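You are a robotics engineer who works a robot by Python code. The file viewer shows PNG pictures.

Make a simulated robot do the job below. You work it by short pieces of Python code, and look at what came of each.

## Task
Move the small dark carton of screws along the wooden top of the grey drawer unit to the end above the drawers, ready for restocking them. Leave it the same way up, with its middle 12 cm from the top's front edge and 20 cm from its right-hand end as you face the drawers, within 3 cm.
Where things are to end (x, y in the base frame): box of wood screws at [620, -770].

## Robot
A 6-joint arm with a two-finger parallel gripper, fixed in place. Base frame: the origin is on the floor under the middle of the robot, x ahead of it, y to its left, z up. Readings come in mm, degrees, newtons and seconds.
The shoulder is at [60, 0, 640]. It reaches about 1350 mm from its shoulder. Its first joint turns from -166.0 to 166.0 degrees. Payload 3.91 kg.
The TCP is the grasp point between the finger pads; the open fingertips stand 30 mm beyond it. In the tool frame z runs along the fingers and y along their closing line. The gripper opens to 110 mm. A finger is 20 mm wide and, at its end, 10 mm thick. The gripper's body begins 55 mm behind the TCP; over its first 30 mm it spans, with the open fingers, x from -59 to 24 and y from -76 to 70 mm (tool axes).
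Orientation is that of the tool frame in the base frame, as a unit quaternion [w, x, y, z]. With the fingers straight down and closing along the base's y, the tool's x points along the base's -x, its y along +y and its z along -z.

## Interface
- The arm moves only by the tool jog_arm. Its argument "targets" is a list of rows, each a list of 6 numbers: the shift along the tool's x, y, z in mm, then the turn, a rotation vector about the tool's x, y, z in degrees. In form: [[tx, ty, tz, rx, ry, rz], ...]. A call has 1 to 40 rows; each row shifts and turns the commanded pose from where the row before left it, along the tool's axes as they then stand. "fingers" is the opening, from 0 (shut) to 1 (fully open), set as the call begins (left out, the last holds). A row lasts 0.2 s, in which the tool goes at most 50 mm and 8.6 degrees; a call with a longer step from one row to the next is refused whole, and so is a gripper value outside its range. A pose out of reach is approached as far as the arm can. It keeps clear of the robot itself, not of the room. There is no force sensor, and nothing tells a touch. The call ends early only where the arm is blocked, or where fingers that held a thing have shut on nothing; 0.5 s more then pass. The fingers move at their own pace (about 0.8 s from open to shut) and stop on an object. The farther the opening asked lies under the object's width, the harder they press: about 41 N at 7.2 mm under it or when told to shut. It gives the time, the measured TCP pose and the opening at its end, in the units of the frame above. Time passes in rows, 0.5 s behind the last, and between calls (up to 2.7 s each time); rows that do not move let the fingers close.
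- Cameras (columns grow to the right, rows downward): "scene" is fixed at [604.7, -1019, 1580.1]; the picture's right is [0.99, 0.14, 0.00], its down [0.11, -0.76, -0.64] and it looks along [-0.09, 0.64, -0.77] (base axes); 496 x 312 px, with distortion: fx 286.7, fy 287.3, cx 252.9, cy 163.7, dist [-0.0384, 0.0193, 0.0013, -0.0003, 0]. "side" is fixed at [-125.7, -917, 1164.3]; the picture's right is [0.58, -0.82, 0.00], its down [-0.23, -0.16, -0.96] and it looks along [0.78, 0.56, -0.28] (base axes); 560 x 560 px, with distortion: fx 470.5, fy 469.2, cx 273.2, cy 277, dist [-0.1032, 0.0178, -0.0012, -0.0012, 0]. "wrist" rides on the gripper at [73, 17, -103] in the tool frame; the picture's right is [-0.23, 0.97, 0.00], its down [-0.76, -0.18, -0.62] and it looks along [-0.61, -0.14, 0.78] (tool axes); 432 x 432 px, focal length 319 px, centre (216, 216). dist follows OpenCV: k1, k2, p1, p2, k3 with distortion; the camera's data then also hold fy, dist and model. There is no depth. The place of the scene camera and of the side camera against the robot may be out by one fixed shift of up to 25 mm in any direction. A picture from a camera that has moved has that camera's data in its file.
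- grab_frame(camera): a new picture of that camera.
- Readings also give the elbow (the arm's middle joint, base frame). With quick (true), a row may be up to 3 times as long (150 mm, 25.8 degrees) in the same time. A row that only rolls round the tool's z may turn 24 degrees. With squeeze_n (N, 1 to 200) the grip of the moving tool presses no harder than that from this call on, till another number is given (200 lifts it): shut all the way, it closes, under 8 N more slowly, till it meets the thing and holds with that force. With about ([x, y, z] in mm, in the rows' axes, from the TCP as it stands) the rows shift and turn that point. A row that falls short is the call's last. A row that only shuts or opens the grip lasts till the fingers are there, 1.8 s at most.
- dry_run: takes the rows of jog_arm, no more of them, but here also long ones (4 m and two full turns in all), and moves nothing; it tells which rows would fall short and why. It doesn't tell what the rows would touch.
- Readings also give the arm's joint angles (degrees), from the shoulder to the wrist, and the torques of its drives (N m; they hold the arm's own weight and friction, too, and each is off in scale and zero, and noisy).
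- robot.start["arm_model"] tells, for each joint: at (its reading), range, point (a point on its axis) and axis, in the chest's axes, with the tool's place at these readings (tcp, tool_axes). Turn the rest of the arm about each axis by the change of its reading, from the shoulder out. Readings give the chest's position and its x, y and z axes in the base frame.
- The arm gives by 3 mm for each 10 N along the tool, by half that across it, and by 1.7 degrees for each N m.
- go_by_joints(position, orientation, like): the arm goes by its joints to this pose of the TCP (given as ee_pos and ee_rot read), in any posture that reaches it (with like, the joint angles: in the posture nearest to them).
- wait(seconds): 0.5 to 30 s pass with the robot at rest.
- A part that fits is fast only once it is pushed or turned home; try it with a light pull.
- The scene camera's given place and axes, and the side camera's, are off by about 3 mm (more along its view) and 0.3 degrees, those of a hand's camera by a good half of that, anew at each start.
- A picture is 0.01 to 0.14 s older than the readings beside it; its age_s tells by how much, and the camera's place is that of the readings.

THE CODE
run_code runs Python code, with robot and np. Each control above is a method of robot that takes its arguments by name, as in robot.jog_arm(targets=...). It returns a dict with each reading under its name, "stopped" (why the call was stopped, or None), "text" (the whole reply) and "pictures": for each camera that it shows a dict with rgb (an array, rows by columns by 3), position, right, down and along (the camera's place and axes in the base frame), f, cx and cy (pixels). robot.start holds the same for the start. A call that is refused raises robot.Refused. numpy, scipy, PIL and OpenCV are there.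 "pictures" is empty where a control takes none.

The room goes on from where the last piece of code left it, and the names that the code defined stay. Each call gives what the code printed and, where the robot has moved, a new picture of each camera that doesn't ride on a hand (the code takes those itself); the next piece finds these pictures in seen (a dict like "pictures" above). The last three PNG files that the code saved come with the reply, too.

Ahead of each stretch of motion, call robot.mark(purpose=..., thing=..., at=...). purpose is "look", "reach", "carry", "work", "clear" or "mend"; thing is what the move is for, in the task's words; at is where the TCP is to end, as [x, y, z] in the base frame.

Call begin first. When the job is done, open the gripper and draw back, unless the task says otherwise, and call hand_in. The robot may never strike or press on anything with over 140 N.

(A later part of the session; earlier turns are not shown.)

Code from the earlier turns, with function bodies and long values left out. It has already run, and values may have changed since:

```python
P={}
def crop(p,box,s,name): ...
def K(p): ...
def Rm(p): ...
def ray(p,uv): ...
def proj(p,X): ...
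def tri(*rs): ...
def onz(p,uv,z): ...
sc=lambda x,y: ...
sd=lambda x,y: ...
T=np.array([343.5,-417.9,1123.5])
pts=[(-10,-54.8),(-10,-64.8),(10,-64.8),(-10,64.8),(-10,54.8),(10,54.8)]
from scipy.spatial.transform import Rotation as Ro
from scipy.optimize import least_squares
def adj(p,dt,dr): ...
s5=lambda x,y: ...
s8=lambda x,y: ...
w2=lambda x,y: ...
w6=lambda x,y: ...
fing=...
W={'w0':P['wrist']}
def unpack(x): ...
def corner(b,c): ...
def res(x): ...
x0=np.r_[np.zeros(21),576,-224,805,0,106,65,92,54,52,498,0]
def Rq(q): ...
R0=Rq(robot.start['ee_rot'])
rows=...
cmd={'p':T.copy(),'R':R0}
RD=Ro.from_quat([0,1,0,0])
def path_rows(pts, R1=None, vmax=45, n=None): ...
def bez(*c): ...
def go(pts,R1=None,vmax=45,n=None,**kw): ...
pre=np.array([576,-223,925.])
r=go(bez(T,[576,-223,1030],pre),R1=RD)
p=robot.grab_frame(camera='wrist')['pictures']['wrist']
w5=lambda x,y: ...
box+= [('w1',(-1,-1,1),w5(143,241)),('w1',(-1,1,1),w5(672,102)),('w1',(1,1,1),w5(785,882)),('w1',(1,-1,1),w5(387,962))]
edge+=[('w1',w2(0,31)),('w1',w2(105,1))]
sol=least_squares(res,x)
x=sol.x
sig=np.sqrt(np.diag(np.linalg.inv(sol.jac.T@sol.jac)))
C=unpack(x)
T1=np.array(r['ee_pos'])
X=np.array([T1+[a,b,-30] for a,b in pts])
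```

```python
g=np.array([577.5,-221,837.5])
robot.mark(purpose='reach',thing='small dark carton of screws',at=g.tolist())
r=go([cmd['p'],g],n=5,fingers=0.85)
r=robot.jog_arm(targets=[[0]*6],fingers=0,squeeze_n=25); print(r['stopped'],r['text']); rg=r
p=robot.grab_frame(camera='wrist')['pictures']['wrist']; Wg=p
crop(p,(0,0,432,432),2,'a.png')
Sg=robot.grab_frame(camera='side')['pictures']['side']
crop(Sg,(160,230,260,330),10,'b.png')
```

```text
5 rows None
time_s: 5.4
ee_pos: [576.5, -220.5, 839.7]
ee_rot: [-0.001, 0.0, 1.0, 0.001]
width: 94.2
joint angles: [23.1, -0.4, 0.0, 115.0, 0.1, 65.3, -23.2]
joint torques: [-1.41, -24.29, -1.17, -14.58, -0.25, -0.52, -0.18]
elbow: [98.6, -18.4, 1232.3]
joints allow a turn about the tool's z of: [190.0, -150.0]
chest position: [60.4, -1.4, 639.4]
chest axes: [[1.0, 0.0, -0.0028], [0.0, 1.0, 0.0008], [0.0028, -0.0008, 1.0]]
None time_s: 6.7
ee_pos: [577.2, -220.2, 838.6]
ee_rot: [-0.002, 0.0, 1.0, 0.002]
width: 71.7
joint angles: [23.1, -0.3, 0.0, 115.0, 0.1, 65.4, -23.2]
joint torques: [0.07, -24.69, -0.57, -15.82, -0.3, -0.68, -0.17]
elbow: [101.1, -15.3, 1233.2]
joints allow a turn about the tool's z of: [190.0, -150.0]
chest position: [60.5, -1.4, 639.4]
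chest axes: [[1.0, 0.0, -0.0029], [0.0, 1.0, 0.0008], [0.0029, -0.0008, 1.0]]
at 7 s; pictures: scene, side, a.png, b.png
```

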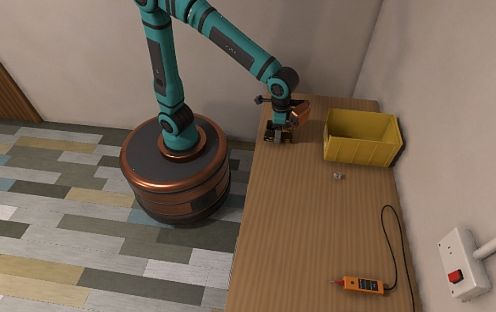

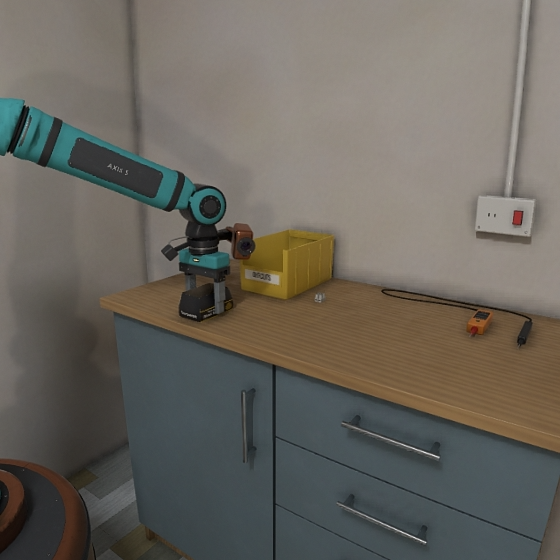

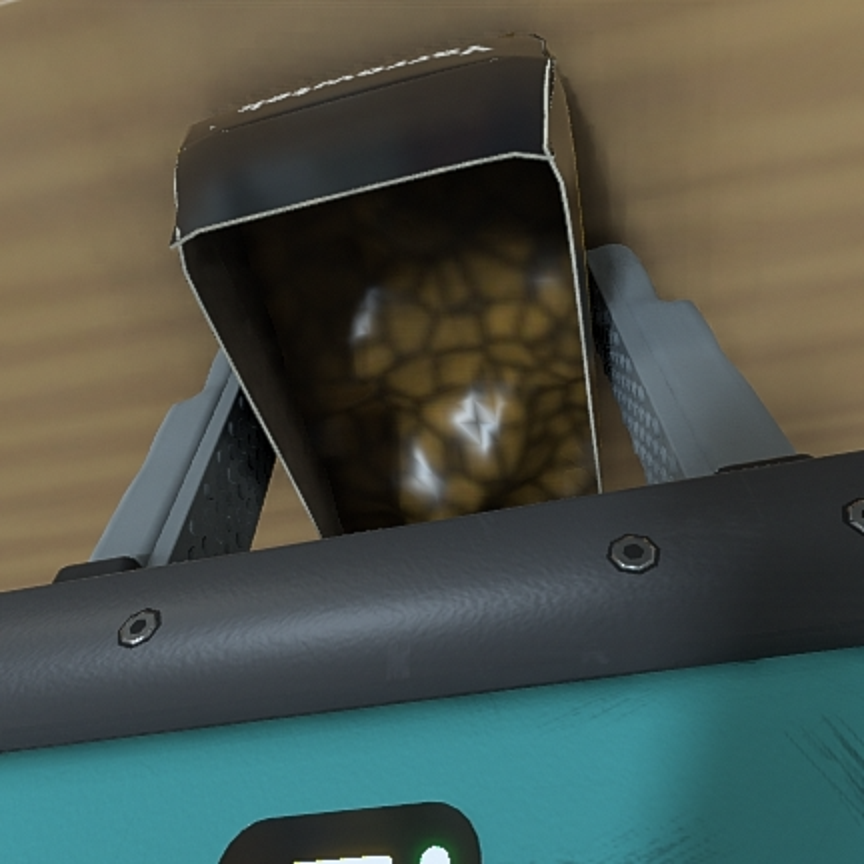

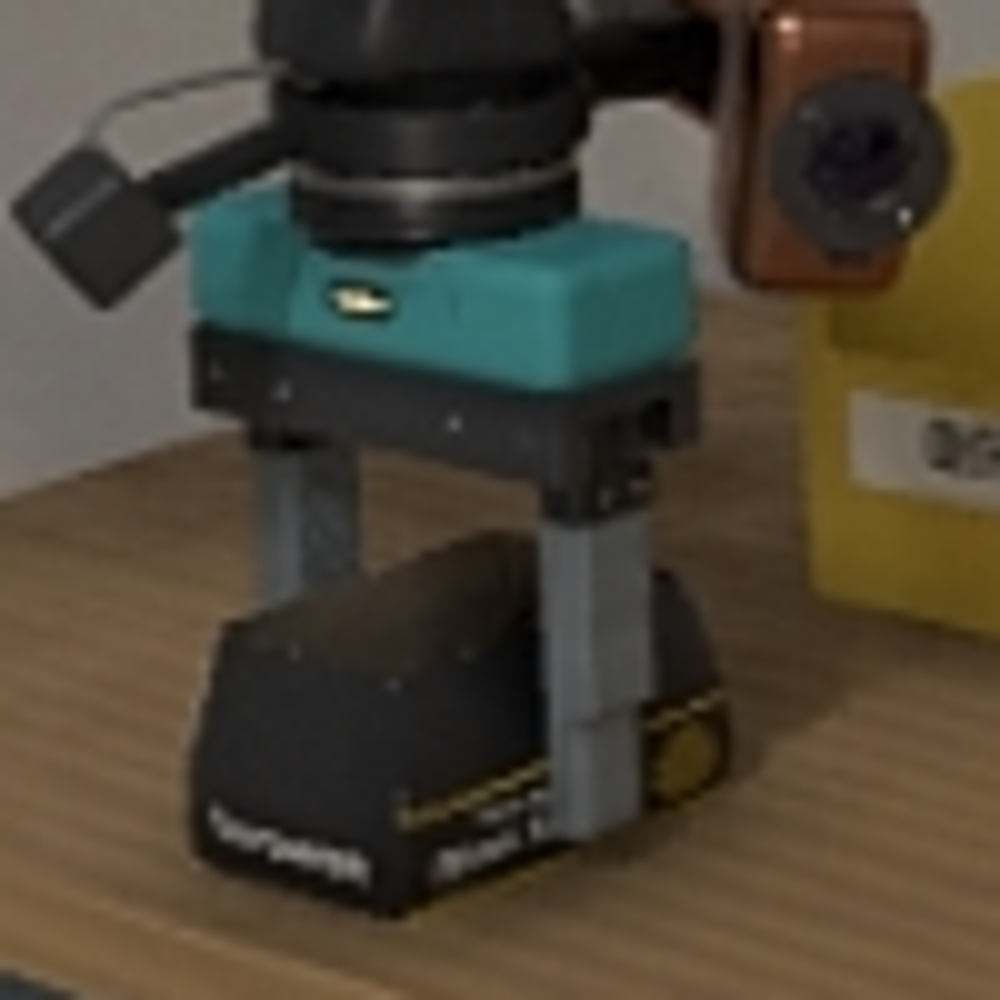

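```python
r=robot.grab_frame(camera='wrist'); print(r['text'])
p=r['pictures']['wrist']
print(np.abs(p['rgb'].astype(float)-Wg['rgb']).mean())
Wg2=p
crop(p,(0,0,432,432),2,'a.png')
```

```text
taken
0.8170313928898034
at 7 s; pictures: a.png
```

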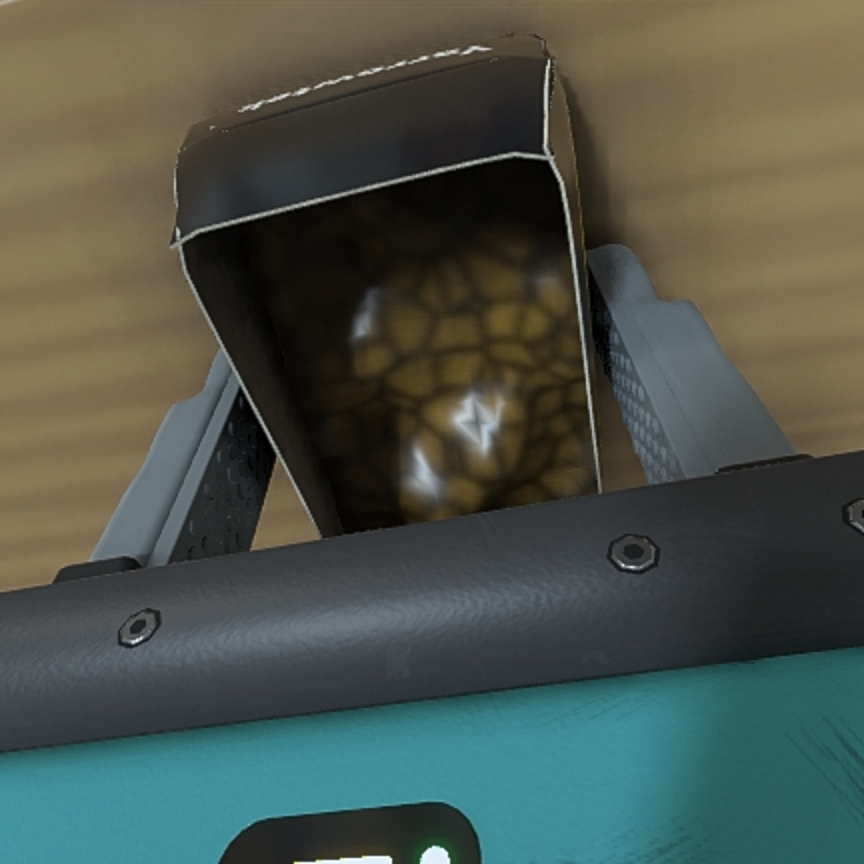

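```python
dst=np.array([618.5,-770.5,837.5])
robot.mark(purpose='carry',thing='small dark carton of screws',at=dst.tolist())
a=cmd['p'].copy(); e=dst+[0,0,18]
d=(dst-a)/np.linalg.norm(dst-a); H=np.array([0,0,60.])
pth=np.vstack([bez(a,a+H*.6,a+H,a+H+d*90),bez(dst+H-d*90,dst+H,e)])
r=go(pth,vmax=42); rc=r
Wc=robot.grab_frame(camera='wrist')['pictures']['wrist']
crop(Wc,(0,0,432,432),2,'a.png')
Sc=robot.grab_frame(camera='side')['pictures']['side']
crop(Sc,(370,270,510,410),7,'b.png')
```

```text
22 rows None
time_s: 11.5
ee_pos: [616.7, -770.7, 858.0]
ee_rot: [-0.002, -0.001, 1.0, 0.002]
width: 71.7
joint angles: [54.2, 37.3, 0.0, 59.1, -0.1, 83.6, -54.2]
joint torques: [-0.1, -69.04, -0.89, -17.27, -0.18, -0.59, -0.16]
elbow: [292.5, -320.8, 1085.6]
joints allow a turn about the tool's z of: [220.0, -110.0]
chest position: [63.1, -1.6, 639.5]
chest axes: [[1.0, 0.0, -0.0042], [0.0, 1.0, 0.0044], [0.0042, -0.0044, 1.0]]
at 12 s; pictures: scene, side, a.png, b.png
```

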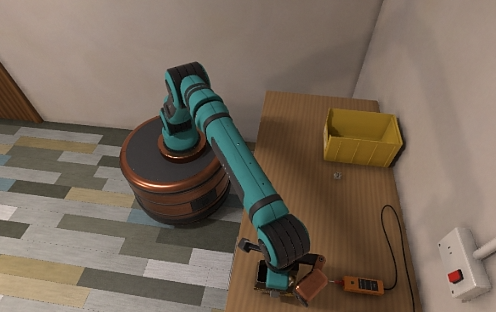

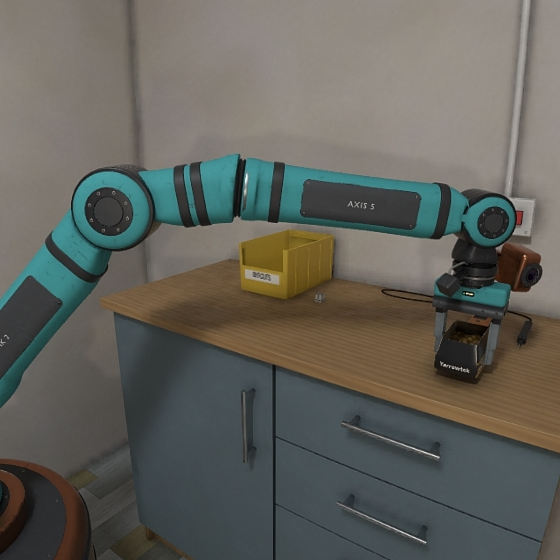

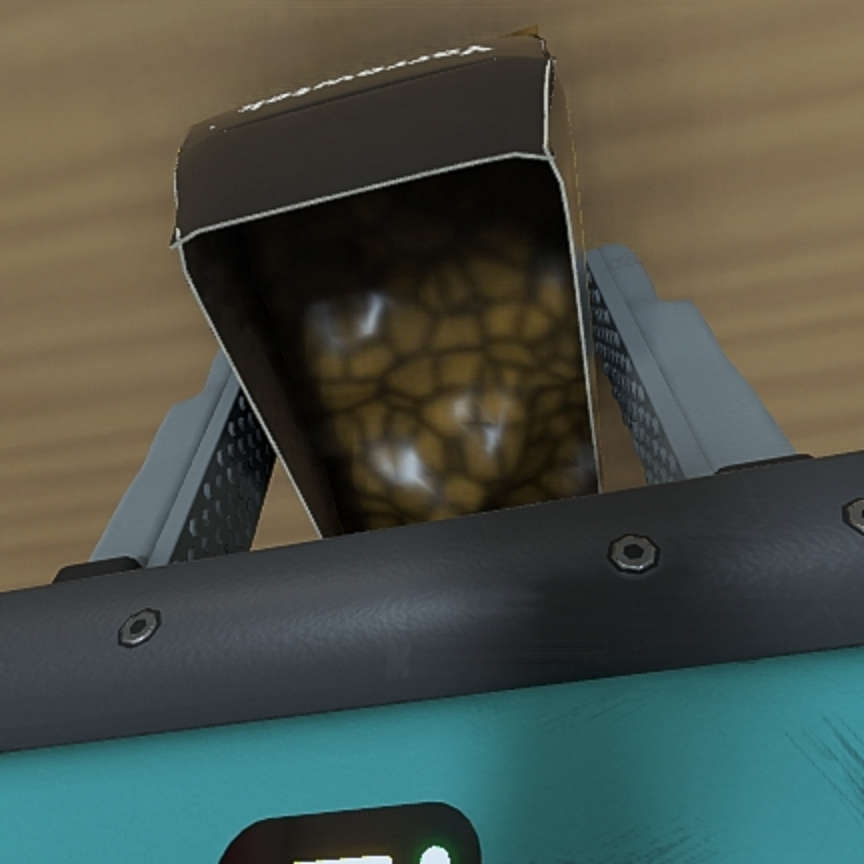

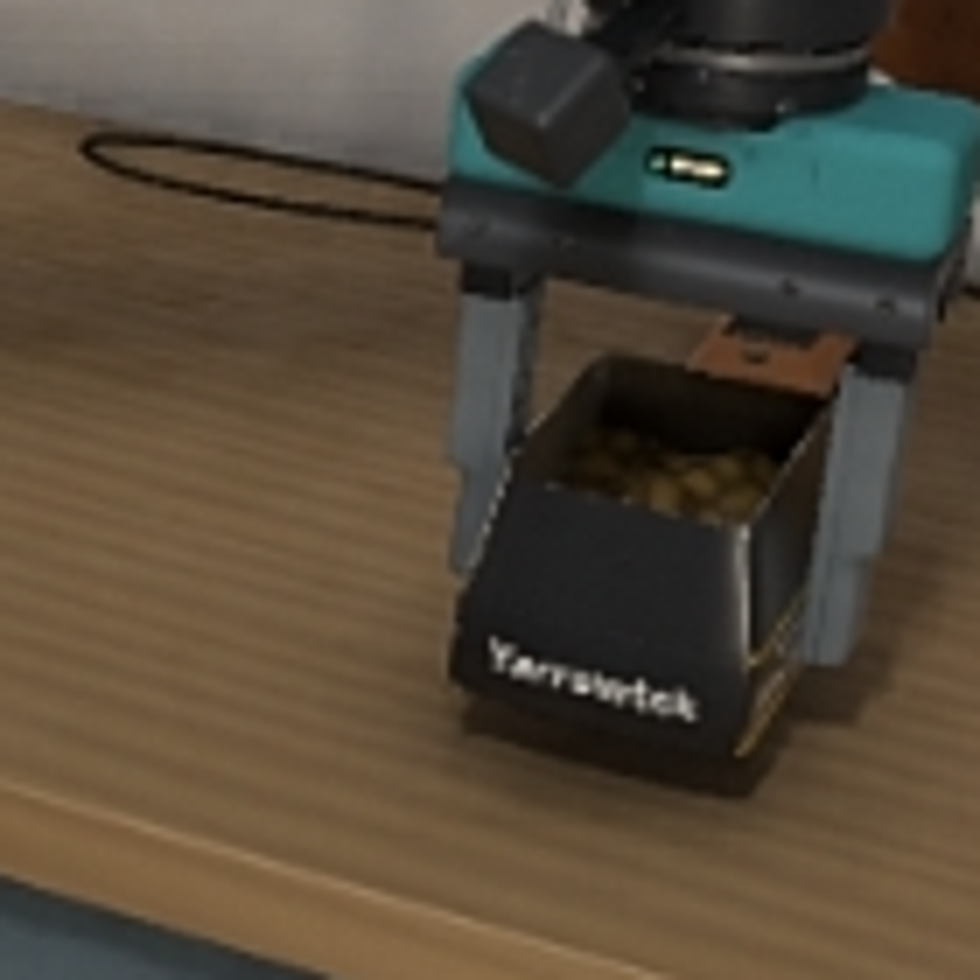

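```python
dst=np.array([618.5,-770.3,835.8])
robot.mark(purpose='carry',thing='small dark carton of screws',at=dst.tolist())
r=go([cmd['p'],dst],n=4); rd=r
Wd_=robot.grab_frame(camera='wrist')['pictures']['wrist']
crop(Wd_,(0,0,432,432),2,'a.png')
Sd=robot.grab_frame(camera='side')['pictures']['side']
crop(Sd,(370,270,510,410),7,'b.png')
```

```text
4 rows None
time_s: 12.8
ee_pos: [617.3, -771.5, 840.3]
ee_rot: [-0.002, 0.0, 1.0, 0.002]
width: 71.7
joint angles: [54.1, 37.6, 0.0, 60.6, -0.1, 81.8, -54.0]
joint torques: [-0.61, -63.93, -0.44, -15.51, -1.17, -0.67, -0.15]
elbow: [290.6, -321.6, 1083.0]
joints allow a turn about the tool's z of: [220.0, -110.0]
chest position: [62.9, -1.4, 639.5]
chest axes: [[1.0, 0.0001, -0.0039], [-0.0001, 1.0, 0.004], [0.0039, -0.004, 1.0]]
at 13 s; pictures: scene, side, a.png, b.png
```

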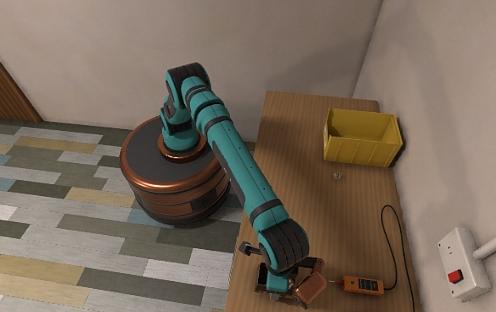

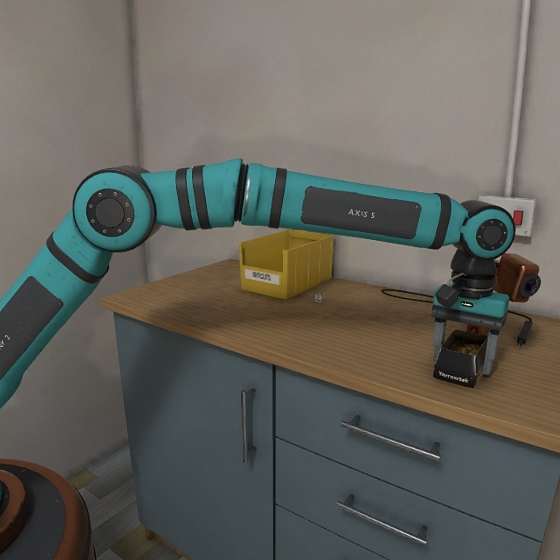

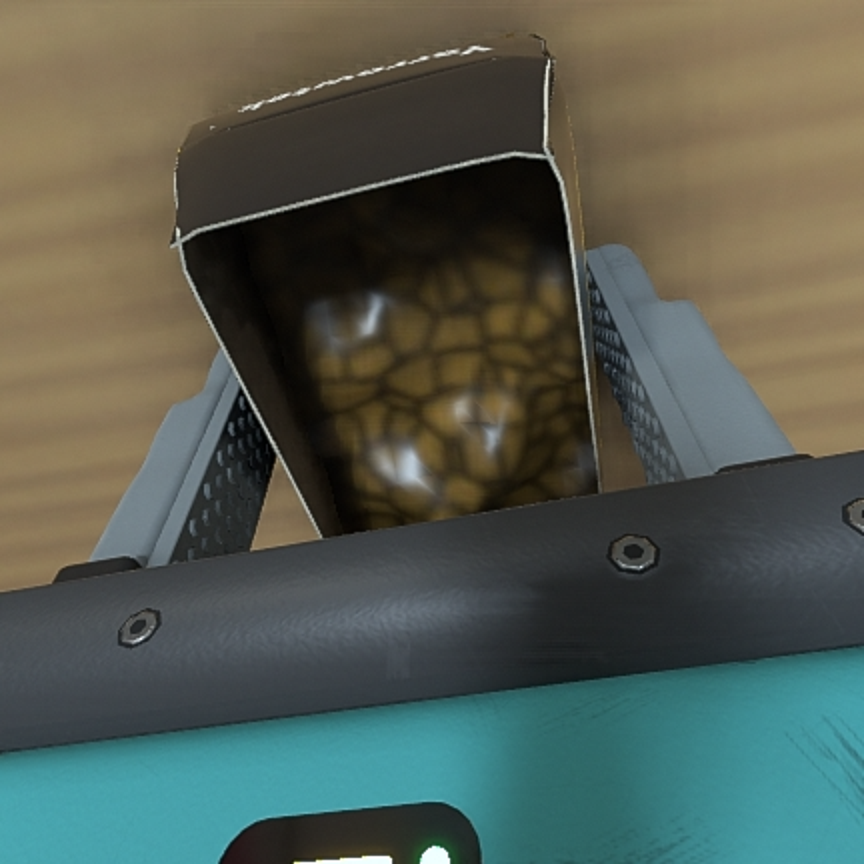

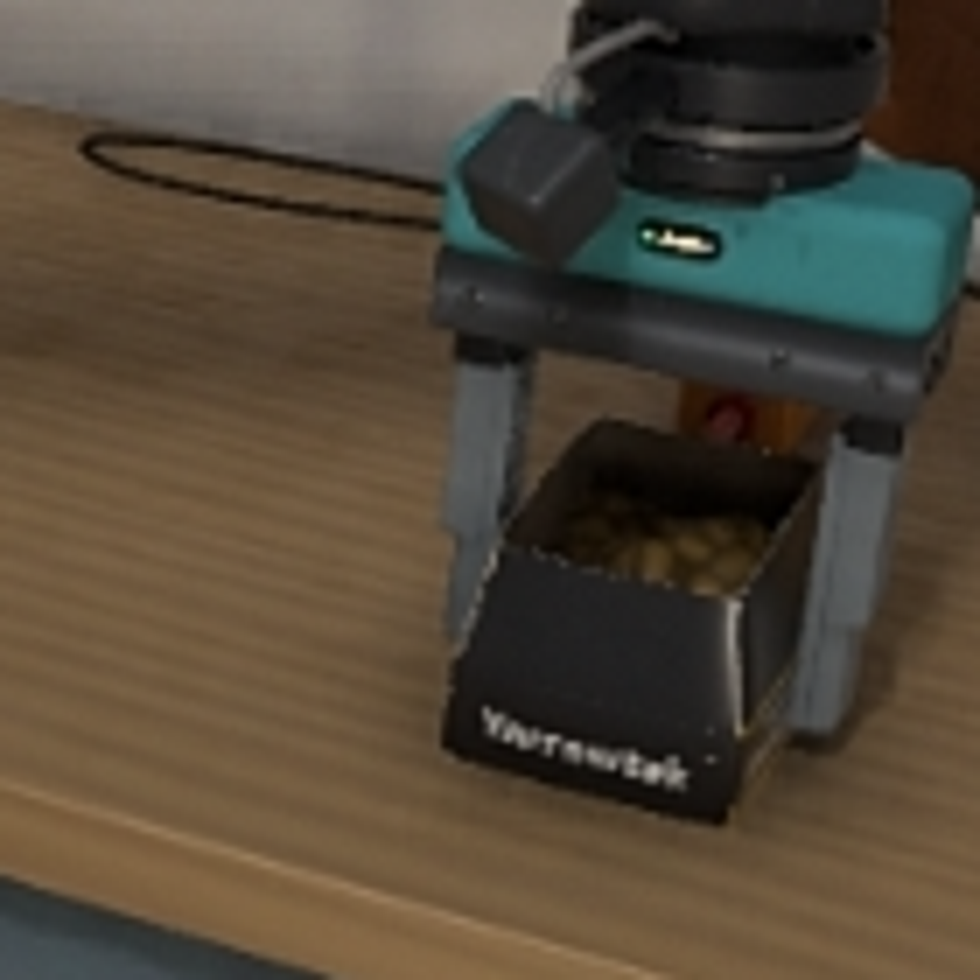

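```python
up=np.array([560,-770.3,1060.])
robot.mark(purpose='clear',thing='small dark carton of screws',at=up.tolist())
r=robot.jog_arm(targets=[[0]*6],fingers=1); print(r['width'],r['ee_pos'])
if r['width']>95:
    r=go(bez(cmd['p'],cmd['p']+[0,0,140],up),vmax=45)
Wf=robot.grab_frame(camera='wrist')['pictures']['wrist']
crop(Wf,(0,0,432,432),2,'a.png')
Sf=robot.grab_frame(camera='side')['pictures']['side']
crop(Sf,(410,300,510,400),10,'b.png')
Cf=robot.grab_frame(camera='scene')['pictures']['scene']
crop(Cf,(200,192,360,312),6,'c.png')
```

```text
109.7 [618.0, -769.3, 836.9]
8 rows None
time_s: 16.4
ee_pos: [558.5, -770.1, 1061.9]
ee_rot: [0.0, 0.0, 1.0, 0.001]
width: 109.7
joint angles: [57.1, 37.0, 0.0, 38.0, 0.0, 104.7, -57.0]
joint torques: [-0.8, -61.71, -1.0, -14.73, -0.33, -0.35, -0.15]
elbow: [275.8, -328.2, 1083.7]
joints allow a turn about the tool's z of: [210.0, -100.0]
chest position: [62.7, -1.4, 639.6]
chest axes: [[1.0, 0.0, -0.0036], [0.0, 1.0, 0.0041], [0.0036, -0.0041, 1.0]]
at 16 s; pictures: scene, side, a.png, b.png, c.png
```

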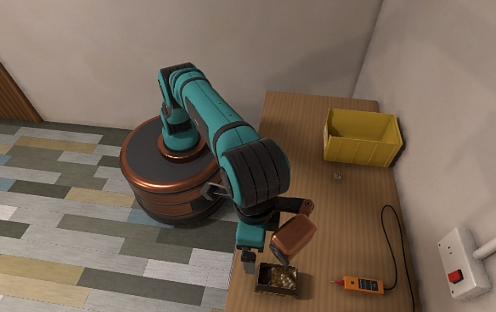

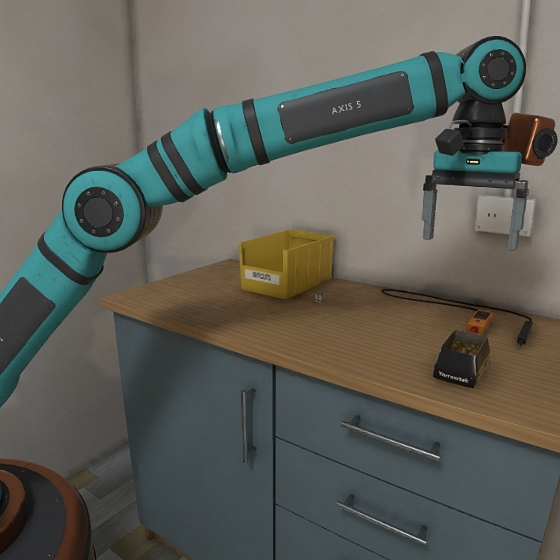

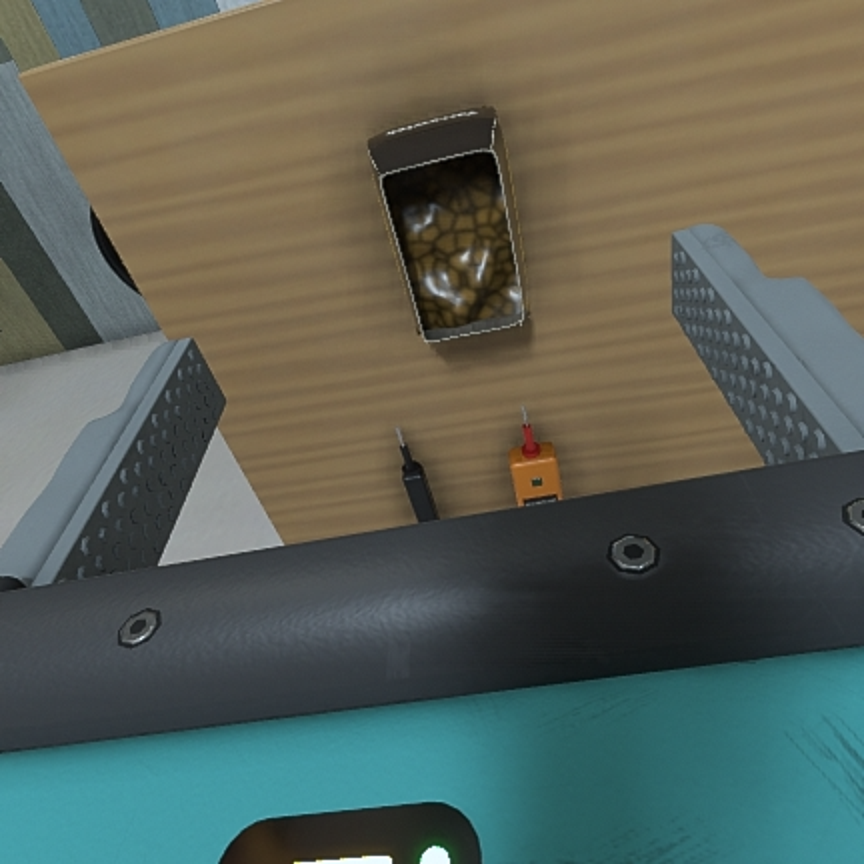

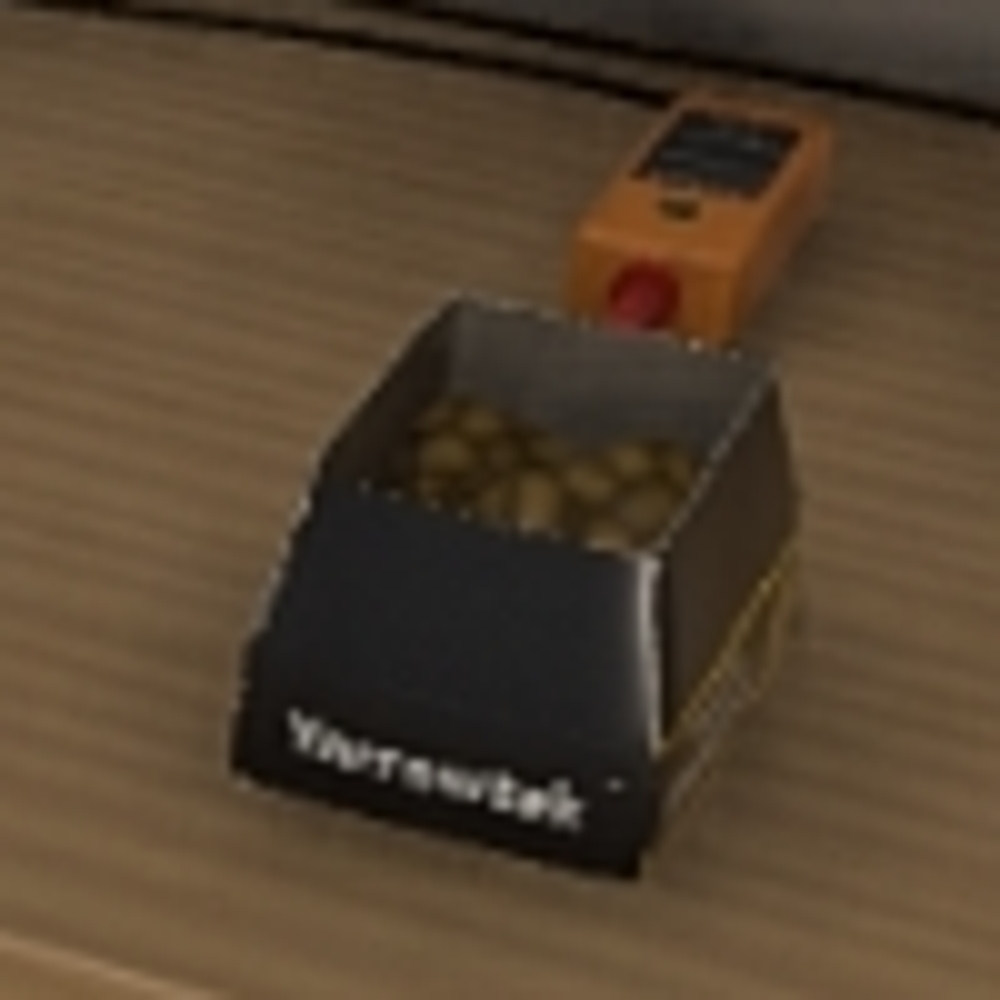

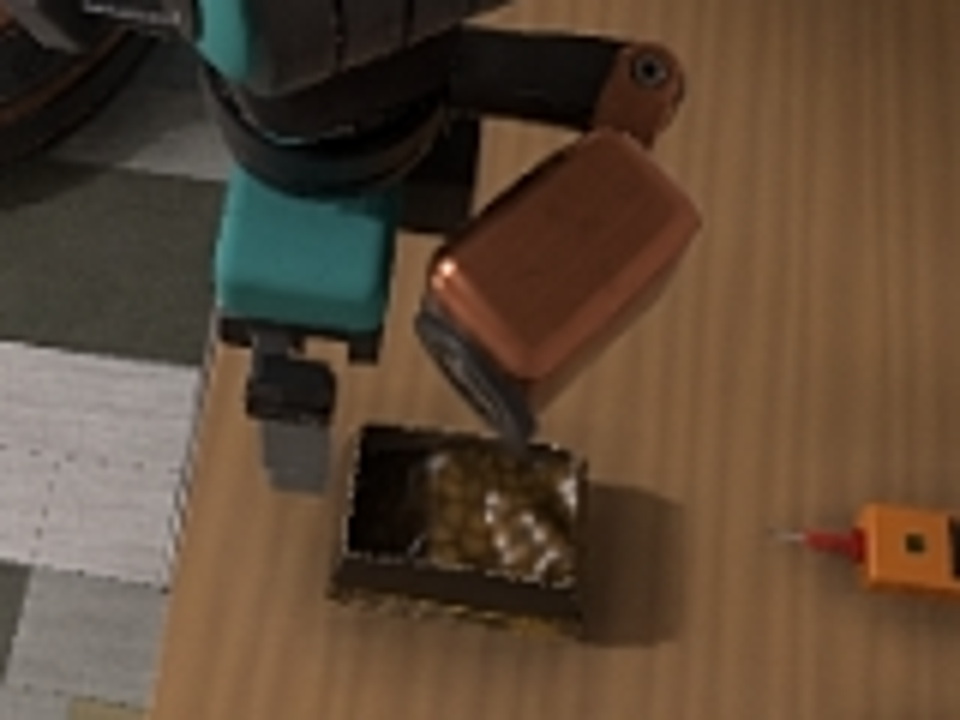

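```python
q=adj(Wf,x[15:18],x[18:21])
cs=np.array([onz(q,w2(*u),853) for u in [(381,177),(494,150),(524,323),(427,341)]]); c=cs.mean(0)
fe=np.array([onz(q,w2(*u),801) for u in [(20,75),(280,0)]]); re=np.array([onz(q,w2(*u),801) for u in [(20,77),(160,328),(283,544)]])
print(cs,c,fe,re,sep='\n'); print('from front',c[0]-fe[:,0].mean(),'from right end',c[1]-re[:,1].mean())
```

```text
[[ 571.34 -797.66  853.  ]
 [ 571.56 -743.62  853.  ]
 [ 663.71 -742.7   853.  ]
 [ 662.61 -797.1   853.  ]]
[ 617.31 -770.27  853.  ]
[[ 496.51 -968.12  801.  ]
 [ 496.72 -829.22  801.  ]]
[[ 497.3  -968.67  801.  ]
 [ 643.68 -969.32  801.  ]
 [ 855.03 -968.17  801.  ]]
from front 120.69296987027604 from right end 198.4500219364112
at 16 s; pictures: none, as the robot has not moved
```

Request:
hand_in()

```text
Handed in.
```

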